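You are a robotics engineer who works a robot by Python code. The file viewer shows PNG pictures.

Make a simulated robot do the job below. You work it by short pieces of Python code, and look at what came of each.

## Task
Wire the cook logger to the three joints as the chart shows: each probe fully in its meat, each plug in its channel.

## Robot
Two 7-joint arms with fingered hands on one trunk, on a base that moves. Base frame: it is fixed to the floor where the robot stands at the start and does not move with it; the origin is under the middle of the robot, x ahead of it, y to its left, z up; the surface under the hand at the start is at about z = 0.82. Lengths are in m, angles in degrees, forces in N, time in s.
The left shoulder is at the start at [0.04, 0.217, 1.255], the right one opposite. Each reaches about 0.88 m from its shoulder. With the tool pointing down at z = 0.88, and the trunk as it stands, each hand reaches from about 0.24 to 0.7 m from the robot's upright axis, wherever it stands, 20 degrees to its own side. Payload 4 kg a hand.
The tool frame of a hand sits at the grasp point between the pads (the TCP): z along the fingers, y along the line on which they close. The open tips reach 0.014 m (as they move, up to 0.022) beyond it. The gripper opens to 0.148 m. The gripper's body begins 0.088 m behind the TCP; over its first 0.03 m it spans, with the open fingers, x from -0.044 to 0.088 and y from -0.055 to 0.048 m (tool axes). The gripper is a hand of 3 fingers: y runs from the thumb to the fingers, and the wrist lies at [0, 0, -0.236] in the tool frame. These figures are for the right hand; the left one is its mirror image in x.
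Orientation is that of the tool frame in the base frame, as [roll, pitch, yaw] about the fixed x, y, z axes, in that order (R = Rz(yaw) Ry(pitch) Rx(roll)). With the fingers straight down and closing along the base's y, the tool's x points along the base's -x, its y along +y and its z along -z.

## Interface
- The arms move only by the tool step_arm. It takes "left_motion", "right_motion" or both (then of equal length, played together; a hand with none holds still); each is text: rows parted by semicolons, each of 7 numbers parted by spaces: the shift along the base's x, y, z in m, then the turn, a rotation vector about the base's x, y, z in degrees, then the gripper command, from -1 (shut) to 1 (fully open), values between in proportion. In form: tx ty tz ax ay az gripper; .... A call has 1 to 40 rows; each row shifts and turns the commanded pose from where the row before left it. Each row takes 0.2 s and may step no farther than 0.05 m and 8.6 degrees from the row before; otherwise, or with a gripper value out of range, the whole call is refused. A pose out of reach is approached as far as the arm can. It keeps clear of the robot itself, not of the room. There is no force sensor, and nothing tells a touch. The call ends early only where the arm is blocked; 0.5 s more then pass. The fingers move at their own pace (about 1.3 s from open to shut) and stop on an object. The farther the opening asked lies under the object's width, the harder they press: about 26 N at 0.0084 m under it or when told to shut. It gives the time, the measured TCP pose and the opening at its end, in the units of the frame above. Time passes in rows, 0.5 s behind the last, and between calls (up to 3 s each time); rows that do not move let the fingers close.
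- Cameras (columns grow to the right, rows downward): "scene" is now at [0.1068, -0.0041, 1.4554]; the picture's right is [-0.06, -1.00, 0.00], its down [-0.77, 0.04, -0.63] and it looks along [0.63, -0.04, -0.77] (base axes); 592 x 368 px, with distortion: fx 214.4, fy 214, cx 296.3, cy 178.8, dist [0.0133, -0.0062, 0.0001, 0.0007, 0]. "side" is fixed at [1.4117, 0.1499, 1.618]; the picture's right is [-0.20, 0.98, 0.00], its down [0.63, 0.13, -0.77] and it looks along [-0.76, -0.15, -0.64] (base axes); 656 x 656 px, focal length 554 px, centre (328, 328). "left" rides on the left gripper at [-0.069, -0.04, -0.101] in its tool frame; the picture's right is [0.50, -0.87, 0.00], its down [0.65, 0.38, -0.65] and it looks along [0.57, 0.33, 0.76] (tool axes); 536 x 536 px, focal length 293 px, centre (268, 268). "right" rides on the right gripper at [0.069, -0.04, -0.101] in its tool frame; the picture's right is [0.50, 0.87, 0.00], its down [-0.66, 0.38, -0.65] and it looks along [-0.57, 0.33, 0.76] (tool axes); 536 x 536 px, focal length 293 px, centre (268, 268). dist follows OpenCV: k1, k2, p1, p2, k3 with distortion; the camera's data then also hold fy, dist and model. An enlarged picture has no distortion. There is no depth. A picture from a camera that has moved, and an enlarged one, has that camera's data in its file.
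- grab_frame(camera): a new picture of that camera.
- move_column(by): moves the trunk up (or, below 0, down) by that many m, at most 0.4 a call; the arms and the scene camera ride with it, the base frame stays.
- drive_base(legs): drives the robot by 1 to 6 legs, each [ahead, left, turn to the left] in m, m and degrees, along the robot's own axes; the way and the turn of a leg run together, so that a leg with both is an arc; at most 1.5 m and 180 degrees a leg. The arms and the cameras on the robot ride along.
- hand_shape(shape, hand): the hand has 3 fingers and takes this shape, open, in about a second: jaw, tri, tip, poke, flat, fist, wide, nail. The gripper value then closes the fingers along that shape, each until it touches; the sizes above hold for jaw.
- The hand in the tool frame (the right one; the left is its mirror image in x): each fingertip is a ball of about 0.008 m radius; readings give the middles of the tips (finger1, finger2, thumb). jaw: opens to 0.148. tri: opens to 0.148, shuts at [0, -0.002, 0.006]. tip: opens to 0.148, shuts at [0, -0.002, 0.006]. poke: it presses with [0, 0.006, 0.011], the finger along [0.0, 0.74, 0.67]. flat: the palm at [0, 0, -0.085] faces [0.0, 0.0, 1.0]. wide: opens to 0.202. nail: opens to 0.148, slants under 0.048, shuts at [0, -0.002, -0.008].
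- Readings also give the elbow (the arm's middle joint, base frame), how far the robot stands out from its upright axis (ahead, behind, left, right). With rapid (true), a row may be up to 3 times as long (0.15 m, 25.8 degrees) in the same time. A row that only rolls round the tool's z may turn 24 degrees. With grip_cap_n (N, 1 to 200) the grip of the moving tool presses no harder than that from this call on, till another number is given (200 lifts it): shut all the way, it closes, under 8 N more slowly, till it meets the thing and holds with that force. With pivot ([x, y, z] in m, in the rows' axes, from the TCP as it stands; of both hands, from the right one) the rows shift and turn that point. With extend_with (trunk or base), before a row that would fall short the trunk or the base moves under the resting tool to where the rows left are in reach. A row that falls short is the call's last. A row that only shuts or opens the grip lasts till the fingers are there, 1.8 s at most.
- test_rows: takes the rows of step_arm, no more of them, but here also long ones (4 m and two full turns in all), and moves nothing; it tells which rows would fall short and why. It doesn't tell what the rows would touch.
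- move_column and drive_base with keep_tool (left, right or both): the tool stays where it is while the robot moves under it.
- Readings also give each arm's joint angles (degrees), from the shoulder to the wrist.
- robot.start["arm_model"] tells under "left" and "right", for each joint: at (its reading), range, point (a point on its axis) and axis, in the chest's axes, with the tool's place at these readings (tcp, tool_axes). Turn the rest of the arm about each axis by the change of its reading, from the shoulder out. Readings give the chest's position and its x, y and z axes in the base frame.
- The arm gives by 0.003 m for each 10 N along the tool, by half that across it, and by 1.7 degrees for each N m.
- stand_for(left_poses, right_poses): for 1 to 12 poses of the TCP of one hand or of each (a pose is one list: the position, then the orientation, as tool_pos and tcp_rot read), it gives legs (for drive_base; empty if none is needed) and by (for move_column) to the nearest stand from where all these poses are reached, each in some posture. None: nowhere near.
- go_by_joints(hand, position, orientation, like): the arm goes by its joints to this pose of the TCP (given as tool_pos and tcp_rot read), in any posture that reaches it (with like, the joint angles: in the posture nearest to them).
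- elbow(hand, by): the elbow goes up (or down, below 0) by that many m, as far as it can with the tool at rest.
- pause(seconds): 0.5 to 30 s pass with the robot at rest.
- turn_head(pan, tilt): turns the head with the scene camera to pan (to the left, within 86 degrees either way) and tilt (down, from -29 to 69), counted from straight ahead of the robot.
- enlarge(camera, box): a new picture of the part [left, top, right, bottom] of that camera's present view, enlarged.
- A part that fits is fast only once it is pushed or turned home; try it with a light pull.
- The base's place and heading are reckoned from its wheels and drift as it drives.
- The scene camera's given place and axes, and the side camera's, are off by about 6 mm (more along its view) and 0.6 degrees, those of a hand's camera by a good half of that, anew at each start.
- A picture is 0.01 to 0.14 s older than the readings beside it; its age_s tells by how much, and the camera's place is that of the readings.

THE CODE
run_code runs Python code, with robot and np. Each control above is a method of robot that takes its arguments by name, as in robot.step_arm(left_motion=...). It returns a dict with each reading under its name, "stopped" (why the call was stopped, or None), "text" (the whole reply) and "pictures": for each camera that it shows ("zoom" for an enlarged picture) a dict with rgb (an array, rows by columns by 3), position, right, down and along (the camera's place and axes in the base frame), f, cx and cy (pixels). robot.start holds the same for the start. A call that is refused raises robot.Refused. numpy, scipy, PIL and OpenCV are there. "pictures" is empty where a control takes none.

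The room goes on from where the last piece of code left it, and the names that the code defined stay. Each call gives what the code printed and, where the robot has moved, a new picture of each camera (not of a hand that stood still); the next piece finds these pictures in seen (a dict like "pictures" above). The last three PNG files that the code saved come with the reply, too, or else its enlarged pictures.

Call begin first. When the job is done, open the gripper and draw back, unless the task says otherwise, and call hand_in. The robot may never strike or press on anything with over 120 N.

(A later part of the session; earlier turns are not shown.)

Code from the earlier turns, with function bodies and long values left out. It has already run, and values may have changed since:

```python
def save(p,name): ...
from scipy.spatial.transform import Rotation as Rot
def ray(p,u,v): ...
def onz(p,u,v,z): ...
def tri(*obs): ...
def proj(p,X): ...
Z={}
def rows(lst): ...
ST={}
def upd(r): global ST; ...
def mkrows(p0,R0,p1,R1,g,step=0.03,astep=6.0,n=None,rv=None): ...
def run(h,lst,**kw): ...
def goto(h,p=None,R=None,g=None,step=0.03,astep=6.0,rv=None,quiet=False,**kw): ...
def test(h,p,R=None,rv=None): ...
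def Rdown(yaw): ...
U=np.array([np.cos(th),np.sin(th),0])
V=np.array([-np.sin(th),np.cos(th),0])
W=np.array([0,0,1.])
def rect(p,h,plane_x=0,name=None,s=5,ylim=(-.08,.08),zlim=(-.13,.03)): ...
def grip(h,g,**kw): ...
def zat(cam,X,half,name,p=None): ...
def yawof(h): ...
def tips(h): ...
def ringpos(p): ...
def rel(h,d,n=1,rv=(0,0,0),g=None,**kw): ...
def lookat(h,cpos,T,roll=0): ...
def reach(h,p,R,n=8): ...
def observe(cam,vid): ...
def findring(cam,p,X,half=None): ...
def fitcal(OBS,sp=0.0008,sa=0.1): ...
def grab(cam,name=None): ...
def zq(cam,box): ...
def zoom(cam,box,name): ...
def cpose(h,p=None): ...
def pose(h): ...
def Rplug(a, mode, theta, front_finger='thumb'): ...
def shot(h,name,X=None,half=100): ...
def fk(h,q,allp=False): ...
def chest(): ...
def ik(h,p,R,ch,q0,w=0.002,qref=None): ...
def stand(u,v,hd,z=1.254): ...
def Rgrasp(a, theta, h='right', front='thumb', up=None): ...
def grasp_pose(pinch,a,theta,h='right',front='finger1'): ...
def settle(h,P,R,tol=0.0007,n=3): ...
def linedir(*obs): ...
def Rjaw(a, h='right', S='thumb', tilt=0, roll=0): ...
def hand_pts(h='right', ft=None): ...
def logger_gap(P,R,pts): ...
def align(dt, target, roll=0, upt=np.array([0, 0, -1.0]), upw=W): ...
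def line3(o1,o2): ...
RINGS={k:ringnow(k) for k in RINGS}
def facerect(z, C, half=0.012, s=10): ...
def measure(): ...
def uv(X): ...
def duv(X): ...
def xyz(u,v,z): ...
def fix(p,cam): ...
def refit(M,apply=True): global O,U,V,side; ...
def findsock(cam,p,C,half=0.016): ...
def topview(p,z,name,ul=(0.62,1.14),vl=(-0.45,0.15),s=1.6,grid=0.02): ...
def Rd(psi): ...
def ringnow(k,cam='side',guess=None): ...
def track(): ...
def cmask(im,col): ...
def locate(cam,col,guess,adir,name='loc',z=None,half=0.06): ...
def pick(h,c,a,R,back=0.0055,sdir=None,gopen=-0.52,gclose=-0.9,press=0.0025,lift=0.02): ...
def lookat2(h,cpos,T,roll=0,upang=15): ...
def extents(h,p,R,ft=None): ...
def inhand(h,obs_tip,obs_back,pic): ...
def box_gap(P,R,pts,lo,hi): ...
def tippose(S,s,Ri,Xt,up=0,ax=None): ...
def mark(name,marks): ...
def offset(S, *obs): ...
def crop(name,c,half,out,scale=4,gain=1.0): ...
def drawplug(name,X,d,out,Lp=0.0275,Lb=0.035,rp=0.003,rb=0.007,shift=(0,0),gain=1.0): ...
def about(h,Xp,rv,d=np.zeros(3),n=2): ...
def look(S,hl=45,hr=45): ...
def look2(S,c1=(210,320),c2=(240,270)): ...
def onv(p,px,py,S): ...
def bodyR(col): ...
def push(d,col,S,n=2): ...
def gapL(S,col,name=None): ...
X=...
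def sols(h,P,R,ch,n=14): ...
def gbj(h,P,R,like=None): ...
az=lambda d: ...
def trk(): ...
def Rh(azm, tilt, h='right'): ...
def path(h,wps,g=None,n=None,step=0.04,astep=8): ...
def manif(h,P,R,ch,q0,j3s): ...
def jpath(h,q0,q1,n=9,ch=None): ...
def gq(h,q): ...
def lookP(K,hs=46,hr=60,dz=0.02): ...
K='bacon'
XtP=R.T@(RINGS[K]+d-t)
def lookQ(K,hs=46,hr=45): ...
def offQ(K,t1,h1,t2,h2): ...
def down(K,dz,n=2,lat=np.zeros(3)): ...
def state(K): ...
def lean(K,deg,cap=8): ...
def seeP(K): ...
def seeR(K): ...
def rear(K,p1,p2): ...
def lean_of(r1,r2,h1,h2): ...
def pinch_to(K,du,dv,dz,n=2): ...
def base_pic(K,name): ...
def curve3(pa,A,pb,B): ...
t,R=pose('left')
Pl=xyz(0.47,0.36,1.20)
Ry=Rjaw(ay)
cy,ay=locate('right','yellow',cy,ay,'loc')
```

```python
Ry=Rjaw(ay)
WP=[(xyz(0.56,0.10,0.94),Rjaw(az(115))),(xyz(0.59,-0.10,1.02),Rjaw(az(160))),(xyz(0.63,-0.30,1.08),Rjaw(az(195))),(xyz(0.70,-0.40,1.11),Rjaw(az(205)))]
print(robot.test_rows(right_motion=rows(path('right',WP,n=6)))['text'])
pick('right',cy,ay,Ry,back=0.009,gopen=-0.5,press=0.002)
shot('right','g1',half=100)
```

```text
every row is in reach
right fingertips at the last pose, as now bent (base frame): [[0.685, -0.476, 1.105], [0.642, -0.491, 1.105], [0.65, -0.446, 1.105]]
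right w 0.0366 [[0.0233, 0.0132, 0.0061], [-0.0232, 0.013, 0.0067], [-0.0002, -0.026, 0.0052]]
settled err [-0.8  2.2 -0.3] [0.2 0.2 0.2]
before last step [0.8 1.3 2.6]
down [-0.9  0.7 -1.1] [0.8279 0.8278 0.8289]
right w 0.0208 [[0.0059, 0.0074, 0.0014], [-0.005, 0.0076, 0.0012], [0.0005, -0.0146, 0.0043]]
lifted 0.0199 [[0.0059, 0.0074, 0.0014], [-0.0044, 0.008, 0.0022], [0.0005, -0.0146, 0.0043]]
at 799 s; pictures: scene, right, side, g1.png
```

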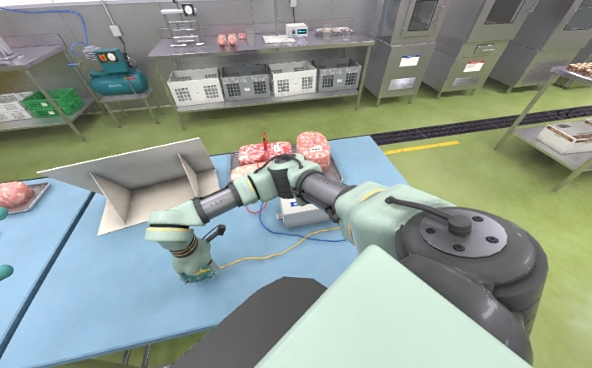

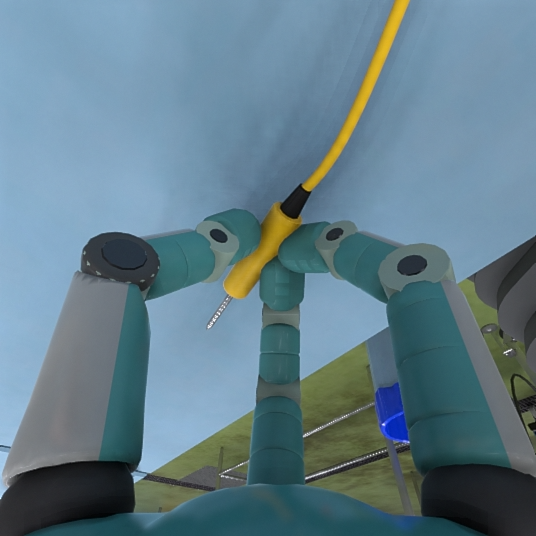

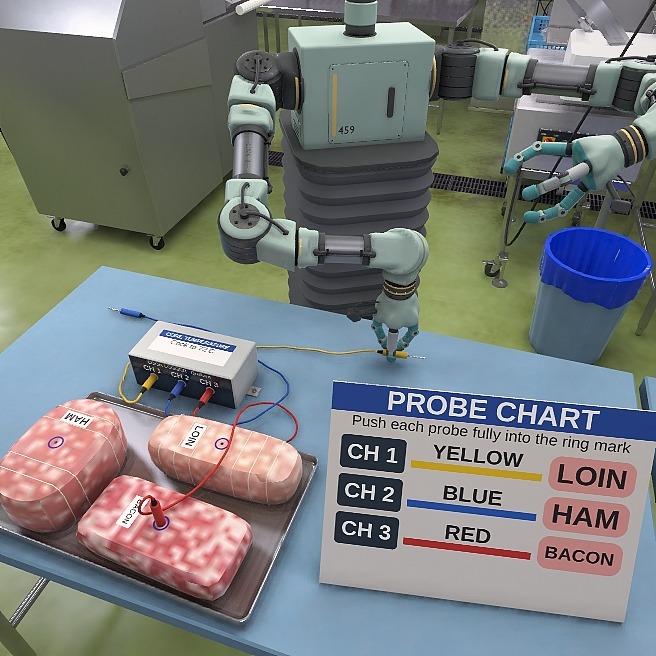

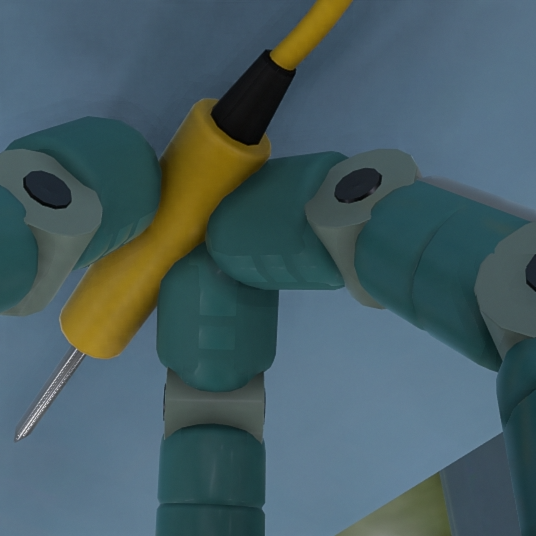

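```python
WP=[(xyz(0.55,0.10,0.94),Rjaw(az(100))),(xyz(0.585,-0.10,1.02),Rjaw(az(115))),(xyz(0.61,-0.30,1.08),Rjaw(az(140)))]
tt=robot.test_rows(right_motion=rows(path('right',WP,n=6)))['text']; print(tt)
if tt.startswith('every'):
    run('right',path('right',WP,step=0.025,astep=6))
print(ST['right_joint angles'],ST['right_fingertips'])
```

```text
every row is in reach
right fingertips at the last pose, as now bent (base frame): [[0.576, -0.372, 1.08], [0.569, -0.364, 1.079], [0.589, -0.351, 1.077]]
[91.0, 97.4, -80.4, 128.1, -125.2, 121.7, -31.2] [[0.0059, 0.0074, 0.0014], [-0.0049, 0.0082, 0.0003], [0.0005, -0.0146, 0.0043]]
at 804 s; pictures: scene, right, side
```

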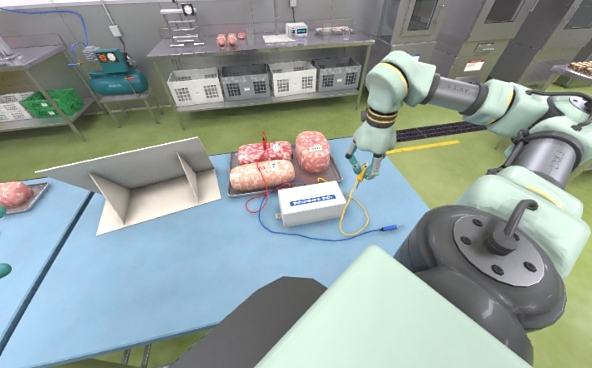

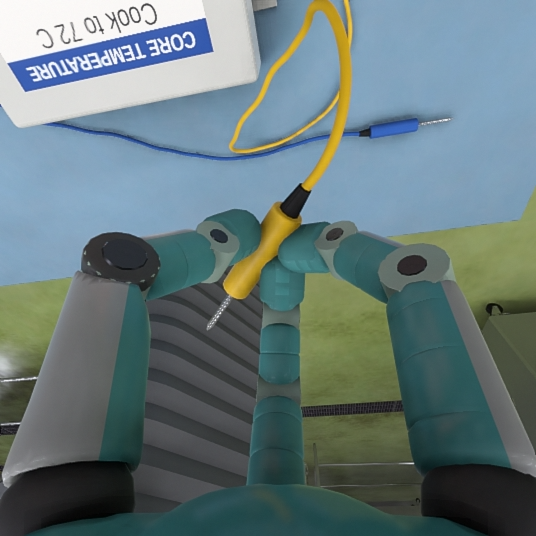

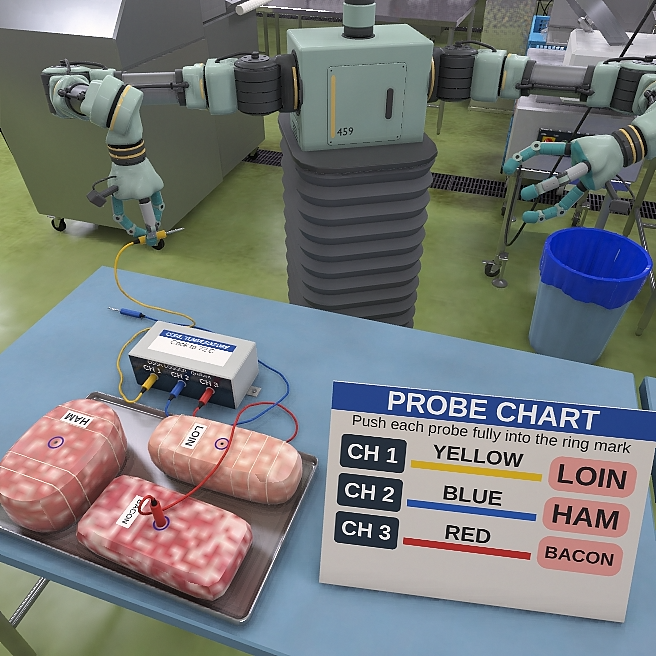

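```python
goto('right',xyz(0.68,-0.41,1.10),Rjaw(az(205)),step=0.025)
cR=np.array(ST['chest axes']).T; cp=np.array(ST['chest position']); qn=np.array(ST['right_joint angles']); print(qn)
PB,RB=xyz(0.89,-0.25,1.10),Rh(35,5)
for j3 in (-90,-105):
    qb=manif('right',PB,RB,(cp,cR),[70,70,-100,100,-60,-30,-110],(j3,))[0][0]; print(np.round(qb))
    jpath('right',qn,qb,n=7)
```

```text
right at [ 0.6377 -0.4784  1.1013] err mm [ 0.3 -0.2  0.7] deg [ 0.2 -0.2 -0. ] w 0.0195
[  78.5  100.7  -67.7  103.  -128.7  124.4 -125.7]
[ 62.  90. -90.  96. -82. -27. -87.]
[ 0.68 -0.41  1.1 ] z [ 0.    0.01 -1.  ] needle [-0.91 -0.42 -0.01] elbow [ 0.43 -0.54  1.29]
[ 0.74 -0.39  1.07] z [ 0.2   0.06 -0.98] needle [-0.83 -0.52 -0.2 ] elbow [ 0.44 -0.53  1.28]
[ 0.79 -0.36  1.06] z [ 0.39  0.18 -0.91] needle [-0.72 -0.56 -0.42] elbow [ 0.45 -0.53  1.28]
[ 0.83 -0.32  1.05] z [ 0.55  0.32 -0.77] needle [-0.58 -0.52 -0.63] elbow [ 0.46 -0.52  1.27]
[ 0.86 -0.28  1.06] z [ 0.67  0.46 -0.58] needle [-0.43 -0.4  -0.81] elbow [ 0.47 -0.52  1.27]
[ 0.88 -0.26  1.08] z [ 0.76  0.55 -0.35] needle [-0.26 -0.23 -0.94] elbow [ 0.48 -0.51  1.26]
[ 0.89 -0.25  1.1 ] z [ 0.82  0.57 -0.09] needle [-0.07 -0.05 -1.  ] elbow [ 0.48 -0.51  1.25]
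[  77.   90. -105.   96.  -83.  -27.  -87.]
[ 0.68 -0.41  1.1 ] z [ 0.    0.01 -1.  ] needle [-0.91 -0.42 -0.01] elbow [ 0.43 -0.54  1.29]
[ 0.73 -0.39  1.07] z [ 0.2   0.06 -0.98] needle [-0.83 -0.52 -0.2 ] elbow [ 0.44 -0.53  1.28]
[ 0.79 -0.36  1.05] z [ 0.38  0.18 -0.91] needle [-0.72 -0.55 -0.42] elbow [ 0.45 -0.53  1.28]
[ 0.83 -0.32  1.05] z [ 0.54  0.33 -0.77] needle [-0.59 -0.51 -0.63] elbow [ 0.46 -0.52  1.27]
[ 0.86 -0.28  1.05] z [ 0.67  0.46 -0.58] needle [-0.44 -0.39 -0.81] elbow [ 0.47 -0.52  1.26]
[ 0.88 -0.26  1.07] z [ 0.76  0.55 -0.35] needle [-0.26 -0.23 -0.94] elbow [ 0.48 -0.51  1.26]
[ 0.89 -0.25  1.1 ] z [ 0.82  0.57 -0.09] needle [-0.07 -0.05 -1.  ] elbow [ 0.48 -0.51  1.25]
at 807 s; pictures: scene, right, side
```

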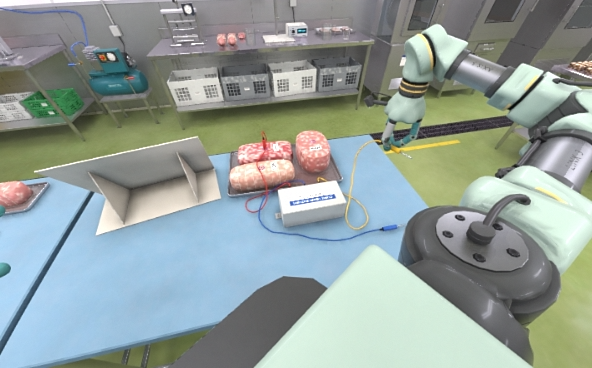

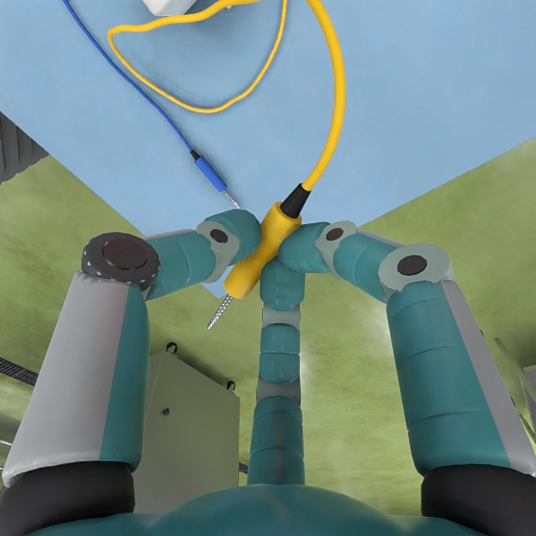

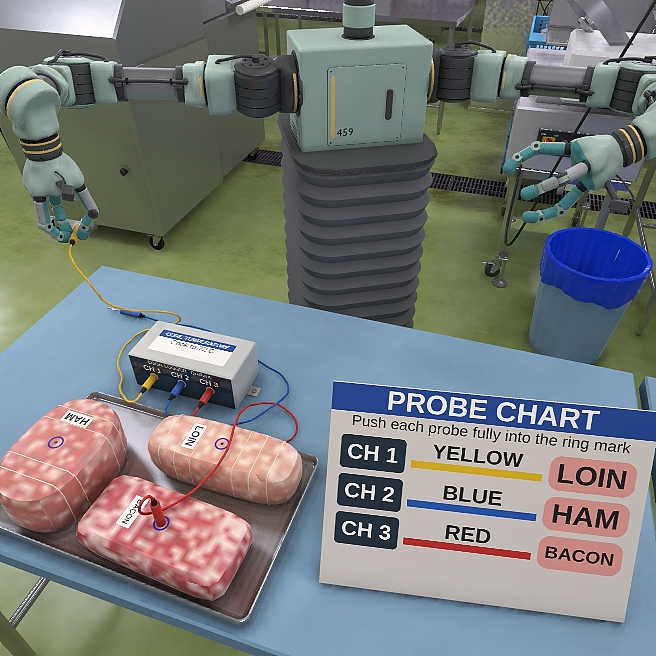

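```python
PB,RB=xyz(0.90,-0.36,1.12),Rh(20,3)
qb=manif('right',PB,RB,(cp,cR),[70,90,-100,100,-80,-30,-90],(-95,))[0][0]; print(np.round(qb))
jpath('right',qn,qb,n=5)
gbj('right',PB,RB,qb)
K='loin'; X=ringnow(K); print(uv(X),uv(RINGS[K]))
for azm in (25,35):
    Rb=Rh(azm,4); Pb=RINGS[K]-Rb@XtP
    print(robot.test_rows(right_motion=rows(path('right',[(xyz(0.90,-0.2,1.08),Rh(30,4)),(Pb+W*0.04,Rb),(Pb-W*0.015,Rb),(Pb-W*0.015,Rh(azm,20)),(Pb-W*0.04,Rh(azm,20))],n=5)))['text'])
```

```text
[ 65.  97. -95.  95. -65. -32. -96.]
[ 0.68 -0.41  1.1 ] z [ 0.    0.01 -1.  ] needle [-0.91 -0.42 -0.01] elbow [ 0.43 -0.54  1.29]
[ 0.75 -0.38  1.06] z [ 0.28  0.16 -0.95] needle [-0.77 -0.55 -0.32] elbow [ 0.44 -0.53  1.28]
[ 0.82 -0.33  1.06] z [ 0.54  0.37 -0.76] needle [-0.6  -0.46 -0.65] elbow [ 0.44 -0.53  1.28]
[ 0.87 -0.32  1.08] z [ 0.78  0.45 -0.43] needle [-0.37 -0.23 -0.9 ] elbow [ 0.45 -0.53  1.27]
[ 0.9  -0.36  1.12] z [ 0.94  0.34 -0.05] needle [-0.05 -0.02 -1.  ] elbow [ 0.45 -0.53  1.27]
Traceback (most recent call last):
  File "code171", line 5, in <module>
    gbj('right',PB,RB,qb)
    ~~~^^^^^^^^^^^^^^^^^^
  File "code105", line 5, in gbj
    r=upd(robot.go_by_joints(**kw)); print(r['stopped'],ST[h+'_joint angles'],np.round(uv(pose(h)[0]),3)); return r
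          ~~~~~~~~~~~~~~~~~~^^^^^^
Refused: it found no way there; nothing moved
at 807 s; pictures: scene, side
```

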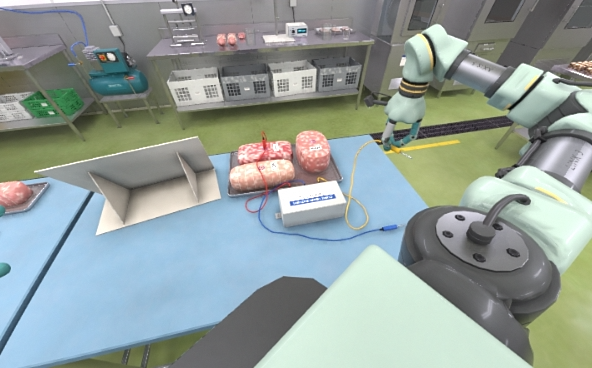

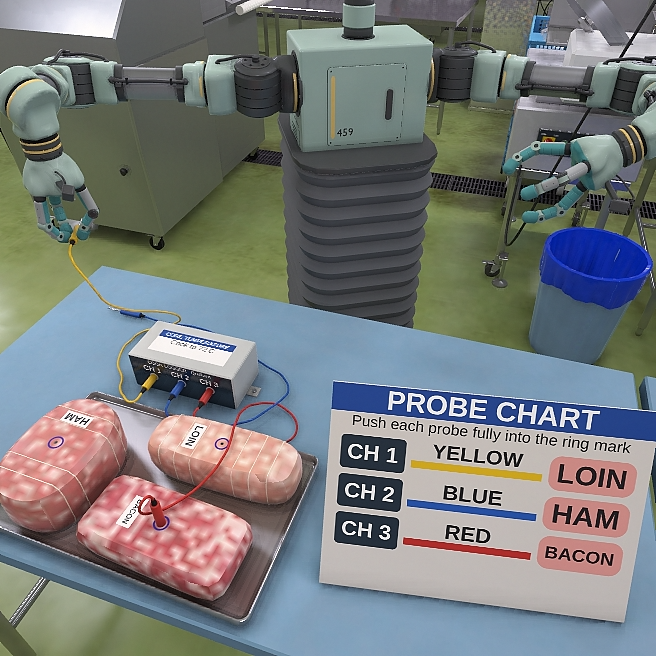

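```python
def legs(h,qb,ss=(0.5,1.0)):
    q0=np.array(ST[h+'_joint angles'])
    for s in ss:
        try: gq(h,q0+(qb-q0)*s)
        except robot.Refused as e: print('refused at',s,e); return False
    return True
ok=legs('right',qb)
K='loin'; X=ringnow(K); print(X if X is None else uv(X),uv(RINGS[K]))
if ok:
  for azm in (25,35):
    Rb=Rh(azm,4); Pb=RINGS[K]-Rb@XtP
    print(robot.test_rows(right_motion=rows(path('right',[(xyz(0.90,-0.2,1.08),Rh(30,4)),(Pb+W*0.04,Rb),(Pb-W*0.015,Rb),(Pb-W*0.015,Rh(azm,20)),(Pb-W*0.04,Rh(azm,20))],n=5)))['text'])
```

```text
None [78.3, 99.1, -89.1, 99.2, -96.9, 44.6, -111.1] [ 0.822 -0.335  1.055]
None [73.4, 97.1, -103.4, 95.1, -66.0, -32.6, -95.7] [ 0.9   -0.361  1.131]
[ 0.8931 -0.033   0.8984] [ 0.8929 -0.0327  0.8984]
every row is in reach
right fingertips at the last pose, as now bent (base frame): [[0.89, -0.133, 0.936], [0.887, -0.134, 0.925], [0.883, -0.112, 0.929]]
every row is in reach
right fingertips at the last pose, as now bent (base frame): [[0.892, -0.133, 0.938], [0.89, -0.135, 0.927], [0.882, -0.114, 0.931]]
at 813 s; pictures: scene, right, side, 1986_zoom.png
```

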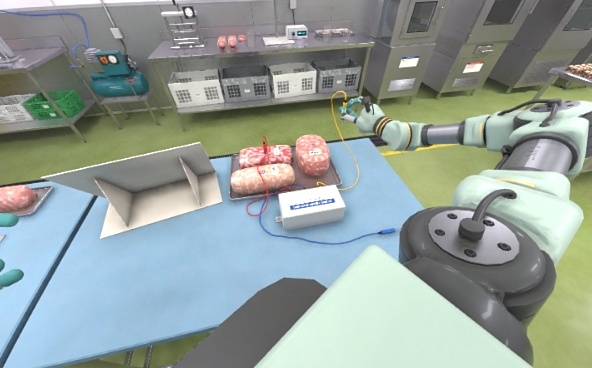

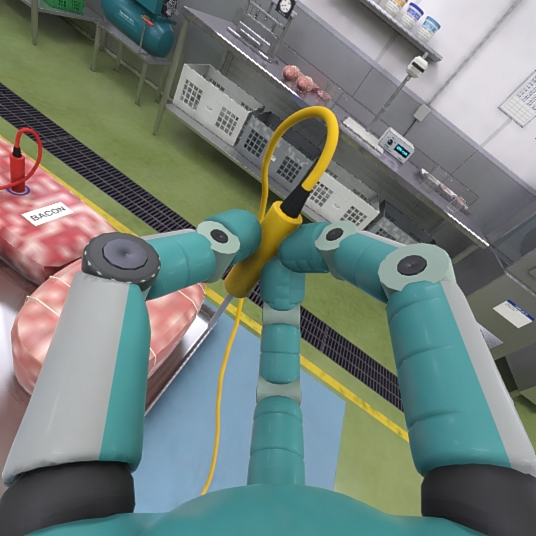

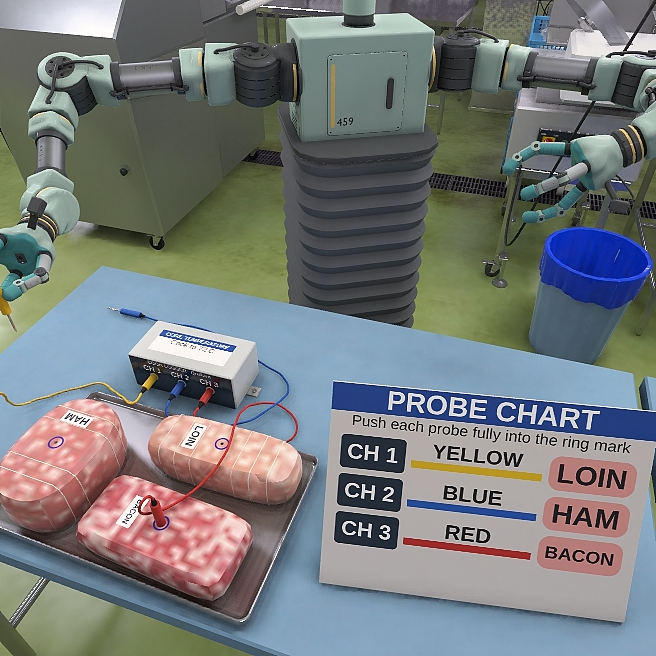

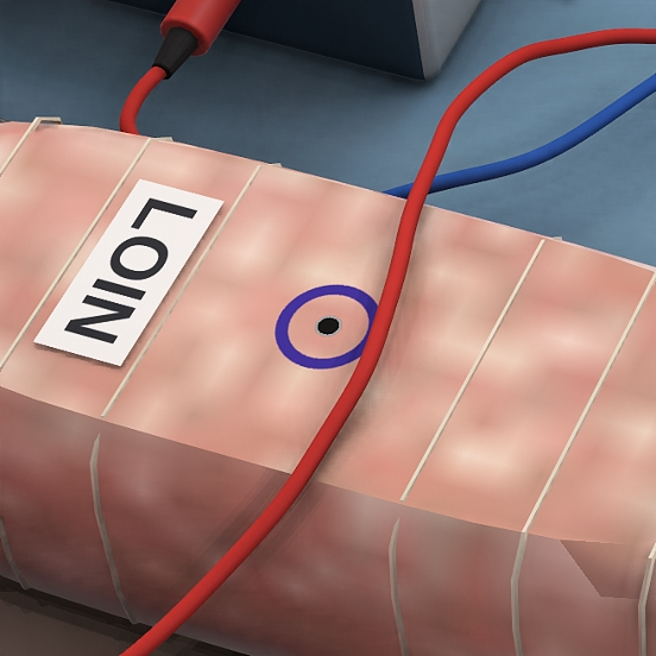

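```python
Rb=Rh(30,4); Pb=RINGS[K]-Rb@XtP
WP=[(xyz(0.80,-0.33,1.13),Rh(32,4)),(xyz(0.79,-0.14,1.13),Rh(50,4))]
tt=robot.test_rows(right_motion=rows(path('right',WP+[(Pb+W*0.08-U*0.03,Rh(38,4)),(Pb+W*0.035,Rb),(Pb-W*0.015,Rb)],n=6)))['text']; print(tt)
if tt.startswith('every'):
    run('right',path('right',WP,step=0.02,astep=5))
print(ST['right_joint angles'],ST['right_fingertips'],ST['chest position'])
```

```text
every row is in reach
right fingertips at the last pose, as now bent (base frame): [[0.89, -0.134, 0.963], [0.891, -0.134, 0.952], [0.884, -0.113, 0.957]]
[67.9, 92.3, -96.1, 116.4, -79.3, -25.9, -98.7] [[0.0059, 0.0074, 0.0014], [-0.005, 0.0082, 0.0022], [0.0001, -0.0139, 0.0037]] [0.1422, -0.0453, 1.2834]
at 817 s; pictures: scene, right, side
```

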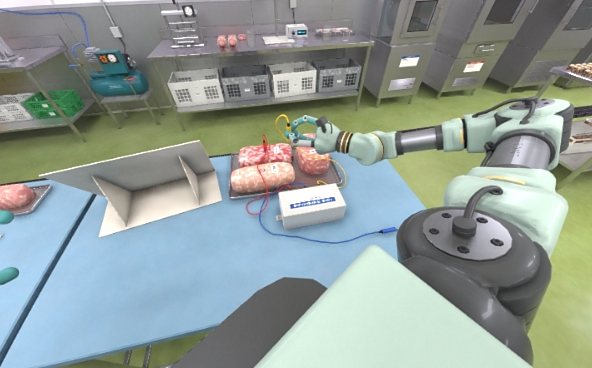

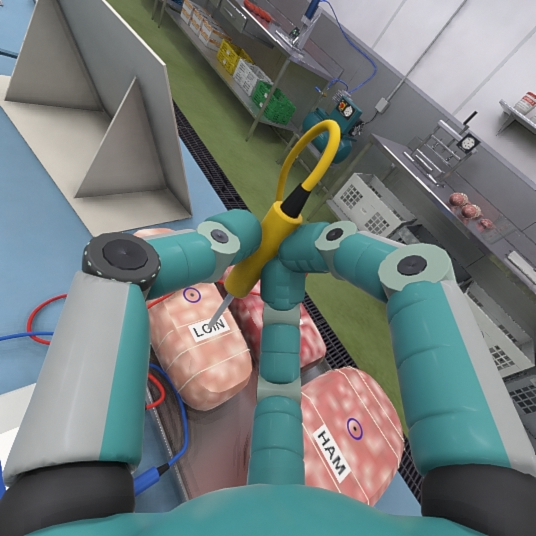

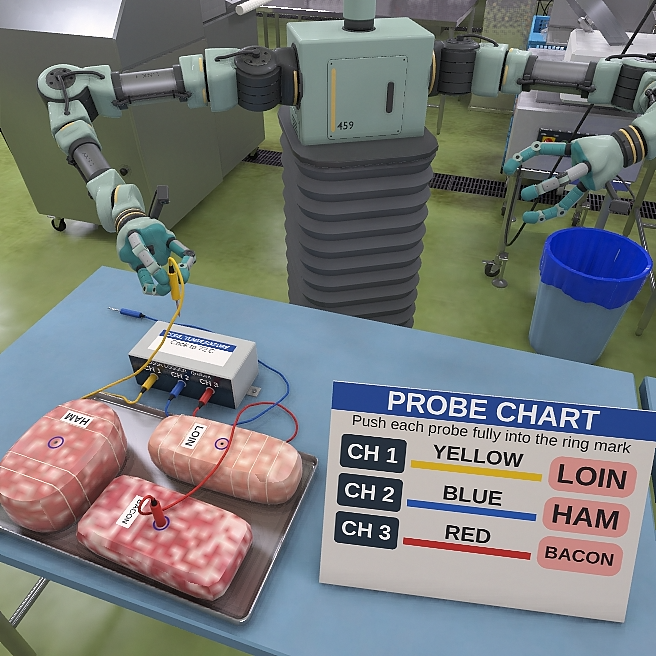

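```python
run('right',path('right',[(Pb+W*0.09-U*0.03,Rh(38,4)),(Pb+W*0.035,Rb)],step=0.02,astep=5))
print(ST['right_joint angles'],ST['chest position'])
lookP(K,hs=50,hr=80,dz=0.05)
```

```text
[59.9, 60.2, -95.7, 97.5, -29.0, -56.3, -129.0] [0.1438, -0.0456, 1.2751]
pred tip-ring [-0.7  0.4 35.3] [[0.0059, 0.0074, 0.0014], [-0.005, 0.0082, 0.0022], [0.0001, -0.0139, 0.0037]]
at 820 s; pictures: scene, right, side, t1.png, t2.png
```

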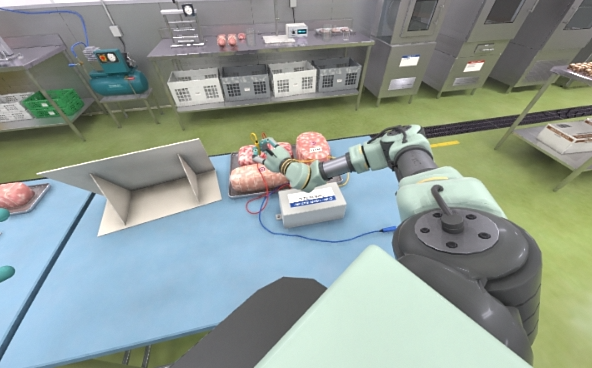

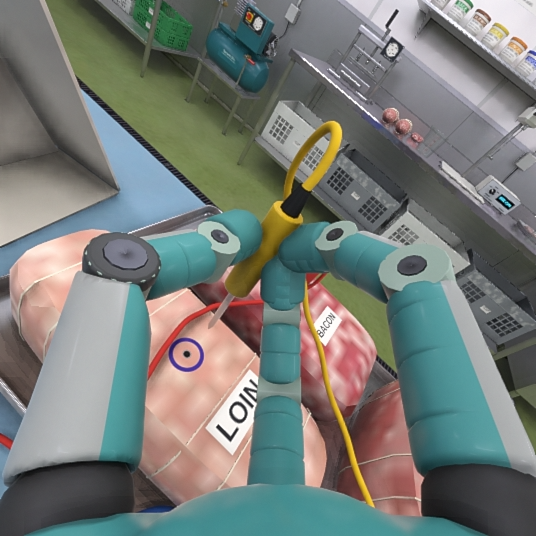

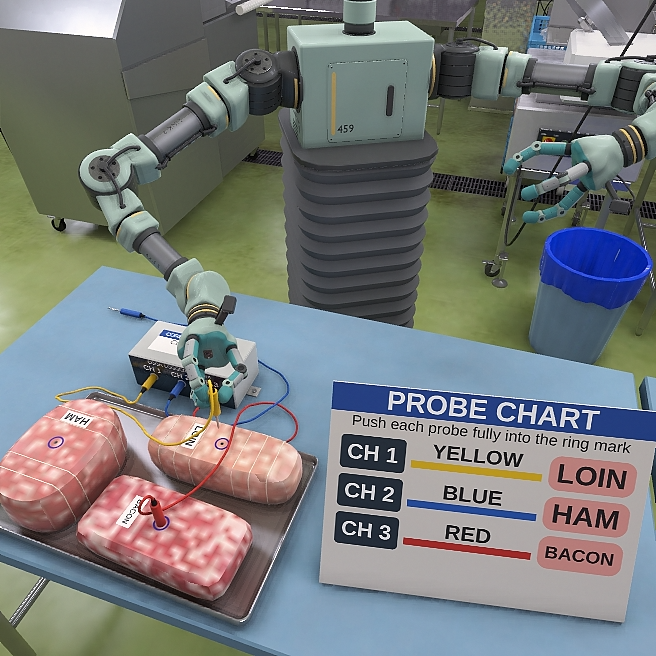

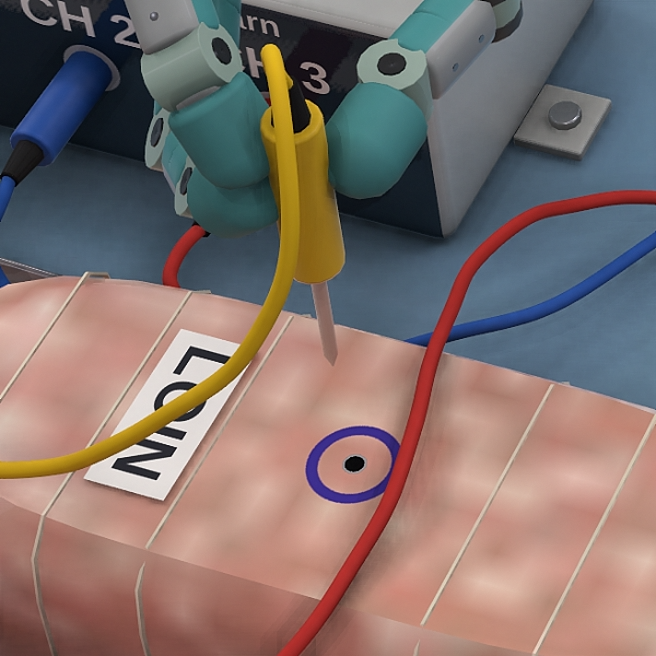

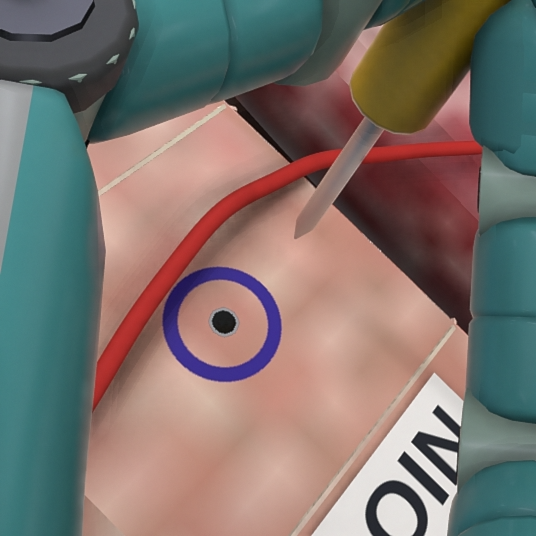

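```python
pr=grab('right'); t,R=cpose('right',pr)
d=offset(RINGS[K],(Z['t1'],(332.5,365),(354.5,464)),(Z['t2'],(297,238),(224.5,322)))
Xh,e=tri((Z['t1'],354.5,464),(Z['t2'],224.5,322)); print(uv(Xh),e)
dd=linedir((Z['t1'],(292,122),(332.5,365)),(Z['t2'],(373,124),(297,238))); XtP=R.T@(RINGS[K]+d-t); dtP=R.T@dd
print(duv(dd),dtP,XtP)
# level the needle sideways; keep a lean of 3 degrees along the approach
tgt=-W*np.cos(np.radians(3))-az(30)*np.sin(np.radians(3))
Rb=Rot.align_vectors([tgt],[dd])[0].as_matrix()@R
print('hand tilt',np.degrees(np.arcsin(-Rb[2,2])))
goto('right',RINGS[K]+W*0.004-Rb@XtP,Rb,step=0.01)
lookQ(K); zat('scene',xyz(0.72,-0.13,0.93),50,'s2')
```

```text
offset mm [-0.1 -1.  36.9] res [0.09 0.01 0.07 0.03]
[ 0.8935 -0.0324  0.8993] [0.0, 0.0]
[-0.0738 -0.0645 -0.9952] [-0.9995  0.0198 -0.0262] [-0.0705 -0.002   0.0079]
hand tilt 1.5000420630859137
right at [ 0.8814 -0.1302  0.9743] err mm [-1.  -0.8  0.7] deg [-0.2 -0.   0.4] w 0.0196
origin c1 255 256 /5; c2 147 148 /3
pred tip-ring [-1.  -1.1  4.7] [[0.0059, 0.0074, 0.0014], [-0.005, 0.0082, 0.0022], [0.0001, -0.0139, 0.0037]]
at 822 s; pictures: scene, right, side, c1.png, c2.png, s2.png
```

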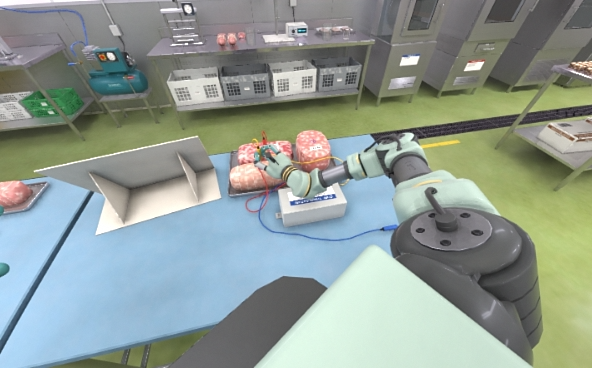

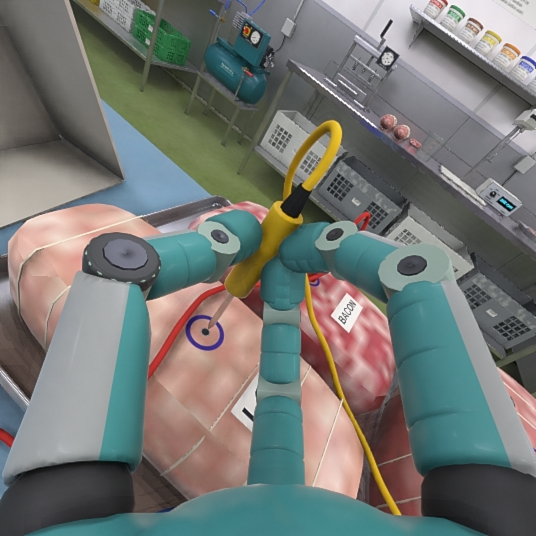

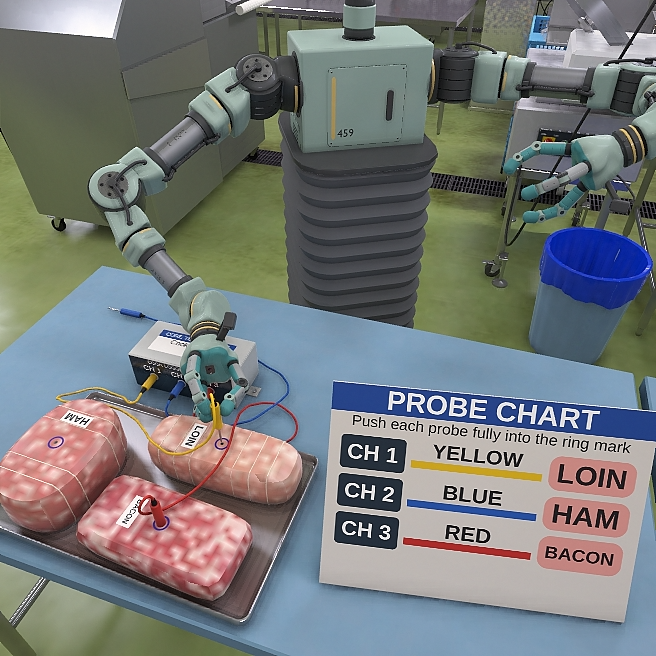

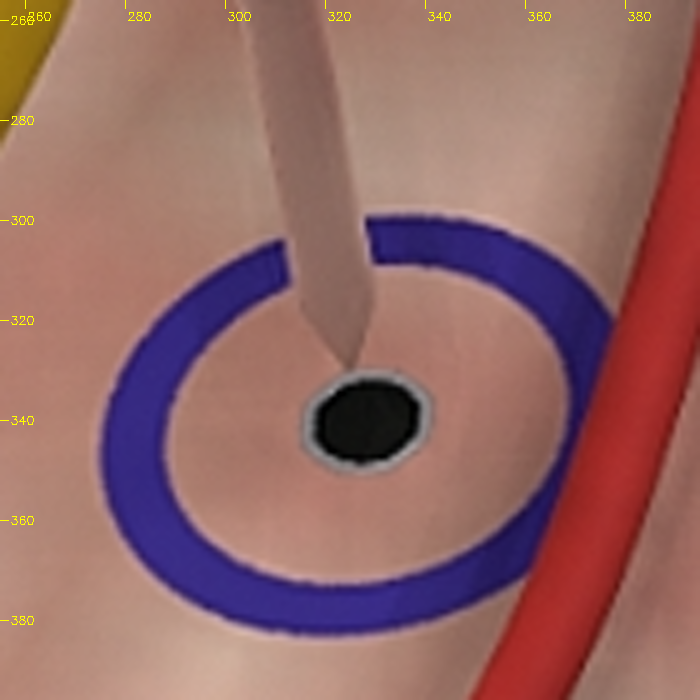

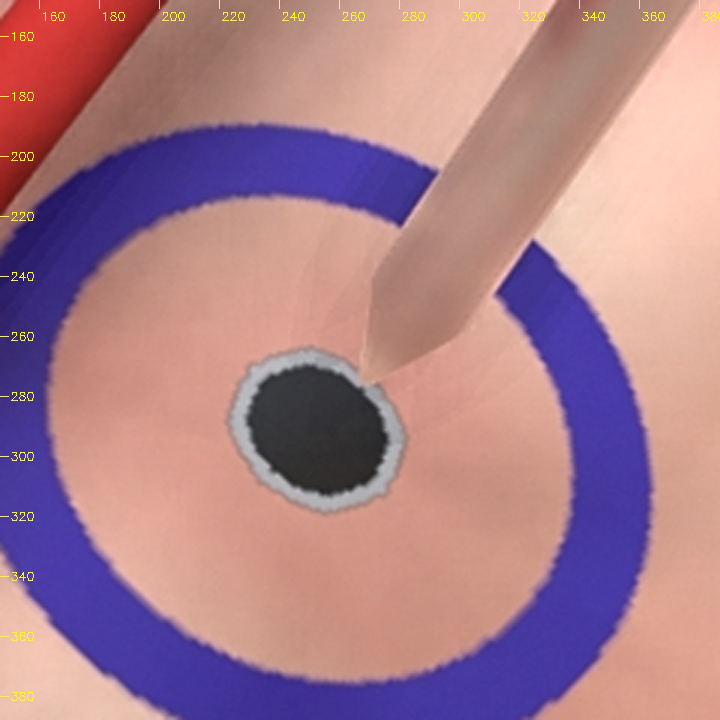

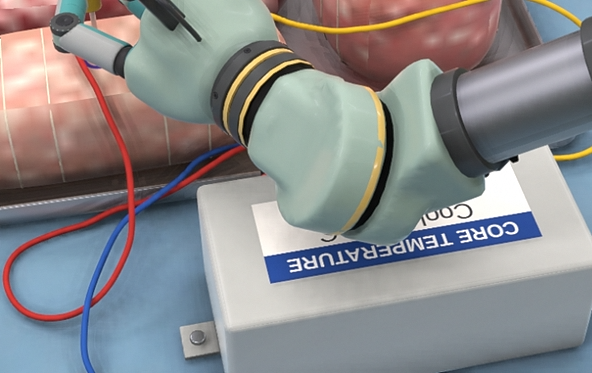

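```python
cR=np.array(ST['chest axes']).T; cp=np.array(ST['chest position']); qn=np.array(ST['right_joint angles'])
t_,R_,pts,axs=fk('right',qn,True)
for i in (3,4,5,6): print(i+1,np.round(uv(cp+cR@pts[i]),3),np.round(duv(cR@axs[i]),2))
zat('side',xyz(0.70,-0.14,0.95),60,'s1')
pl=grab('left'); print(uv(pl['position']))
zat('left',xyz(0.70,-0.14,0.93),60,'s2')
```

```text
4 [ 0.582 -0.366  1.139] [0.52 0.34 0.78]
5 [ 0.631 -0.309  1.082] [ 0.27  0.8  -0.53]
6 [ 0.681 -0.157  0.982] [0.08 0.89 0.45]
7 [ 0.729 -0.13   0.98 ] [ 0.87  0.5  -0.02]
[0.4958 0.4817 1.2105]
at 822 s; pictures: s1.png, s2.png
```

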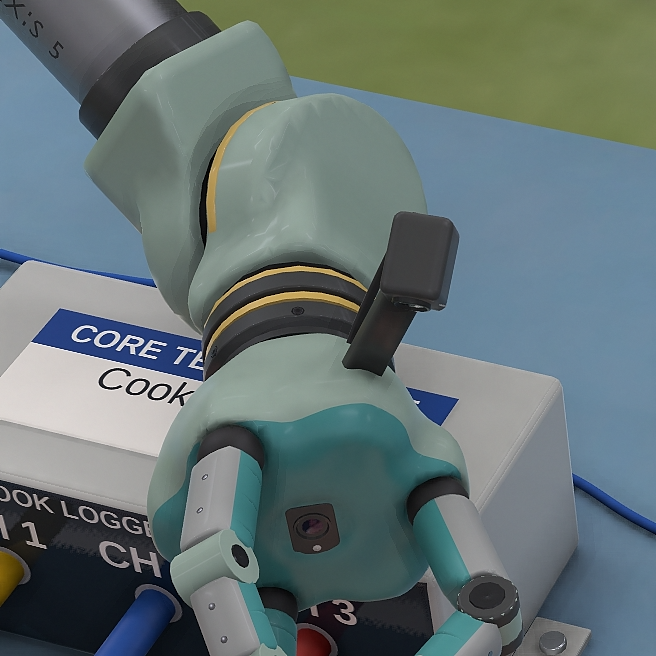

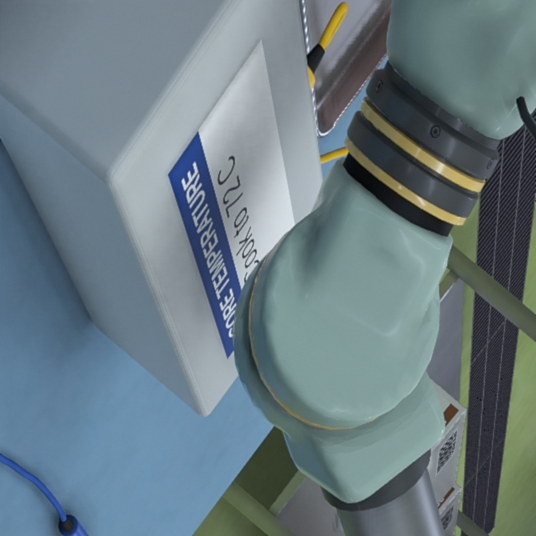

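```python
d=offQ(K,(349,368),(367,421),(365,382),(317,430))
t,R=pose('right'); ax=az(120)
about('right',RINGS[K]+d,ax*2.5,d=W*0.001-d,n=3)
lookQ(K)
```

```text
offset mm [ 0.  -0.4  3.6] res [0.02 0.   0.02 0.01]
origin c1 255 256 /5; c2 149 145 /3
pred tip-ring [-0.4 -0.1  2.1] [[0.0059, 0.0074, 0.0014], [-0.005, 0.0082, 0.0022], [0.0001, -0.0139, 0.0037]]
at 823 s; pictures: scene, right, side, c1.png, c2.png
```

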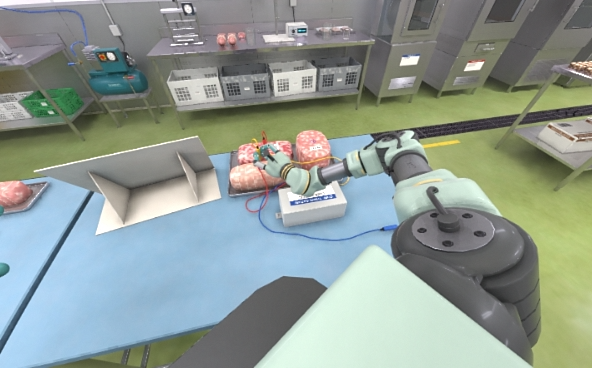

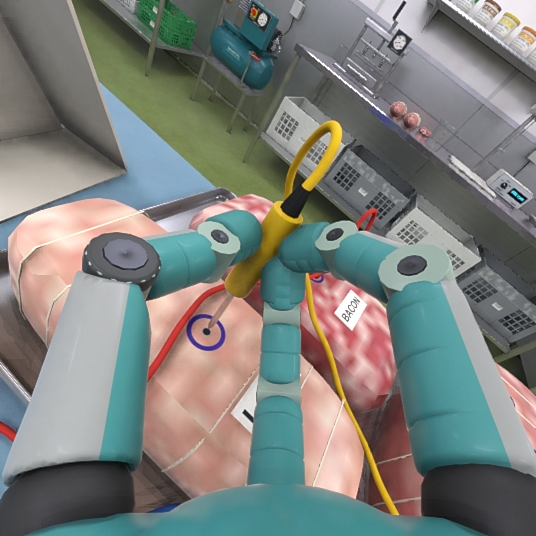

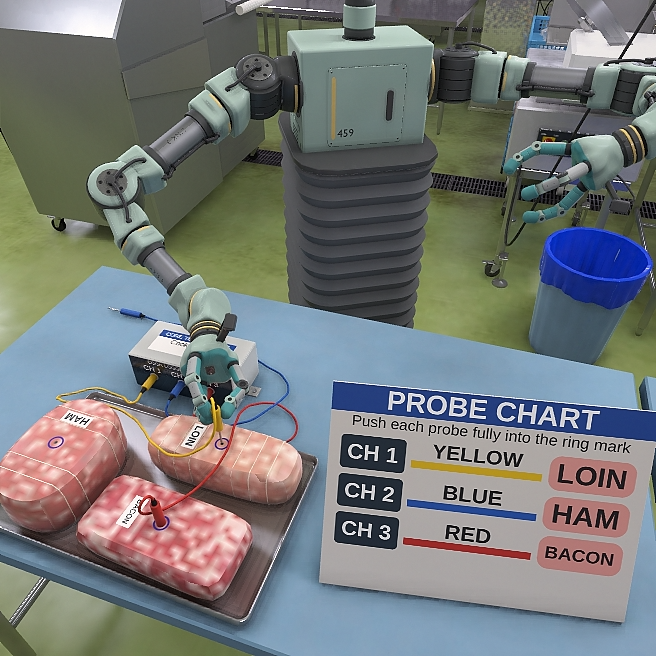

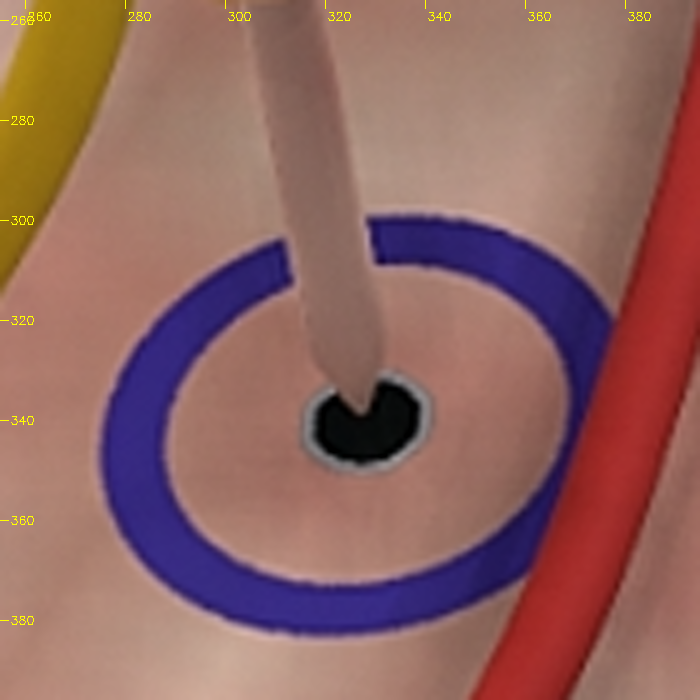

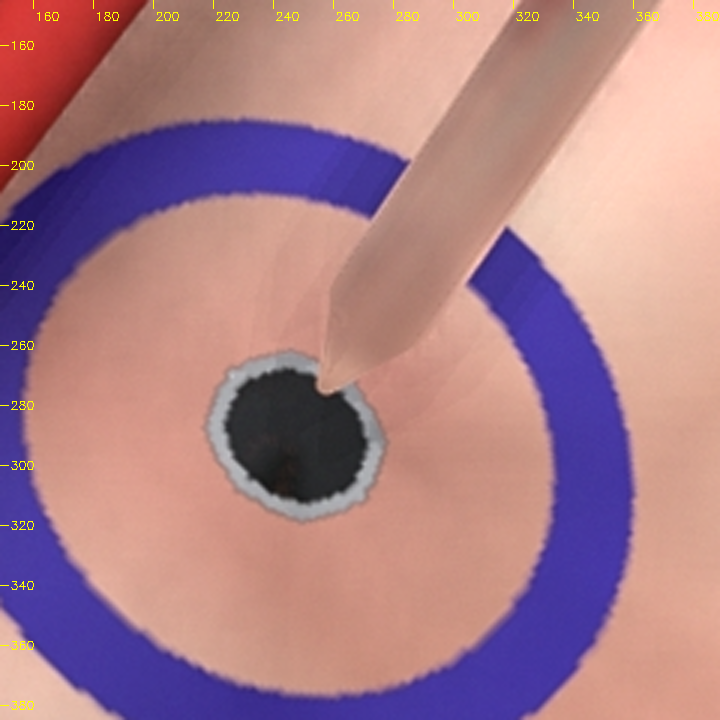

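```python
d=offQ(K,(360,412),(367,421),(325,391),(296,436))
down(K,0.004,lat=-(d-W*d[2])*0.8); down(K,0.004); down(K,0.004)
grip('right',-0.9,grip_cap_n=8)
t,R=cpose('right'); pv=t+R@np.array([0,-0.0035,0.008]); e=pv-RINGS[K]; e[2]=0; print(duv(e))
about('right',pv,az(120)*3,d=-e,n=4)
grip('right',-0.9,grip_cap_n=200); state(K)
seeR(K)
```

```text
offset mm [0.8 0.3 1.7] res [-0.01 -0.   -0.01 -0.  ]
tip-ring [-0.8  1.7 -1.8] pinch [ 3.3  4.6 68.5] [[0.0059, 0.0074, 0.0014], [-0.005, 0.0082, 0.0022], [0.0001, -0.0139, 0.0037]]
tip-ring [-0.4  1.4 -4.8] pinch [ 3.7  4.3 65.6] [[0.0059, 0.0074, 0.0014], [-0.005, 0.0082, 0.0022], [0.0001, -0.0139, 0.0037]]
tip-ring [-0.7 -0.1 -9.5] pinch [ 3.4  2.7 60.8] [[0.0059, 0.0074, 0.0014], [-0.005, 0.0082, 0.0022], [0.0001, -0.0139, 0.0037]]
right w 0.0191 [[0.0064, 0.0084, 0.0016], [-0.005, 0.0082, 0.0022], [0.0003, -0.0149, 0.0048]]
[0.0034 0.0025 0.    ]
right w 0.0177 [[0.0059, 0.0076, 0.0018], [-0.0045, 0.0082, 0.0021], [-0.0006, -0.0134, 0.0038]]
pinch [-0.9  1.4 60.8] tilt 6.7 [[0.0059, 0.0076, 0.0018], [-0.0045, 0.0082, 0.0021], [-0.0006, -0.0134, 0.0038]]
at 828 s; pictures: scene, right, side, t1.png, t2.png
```

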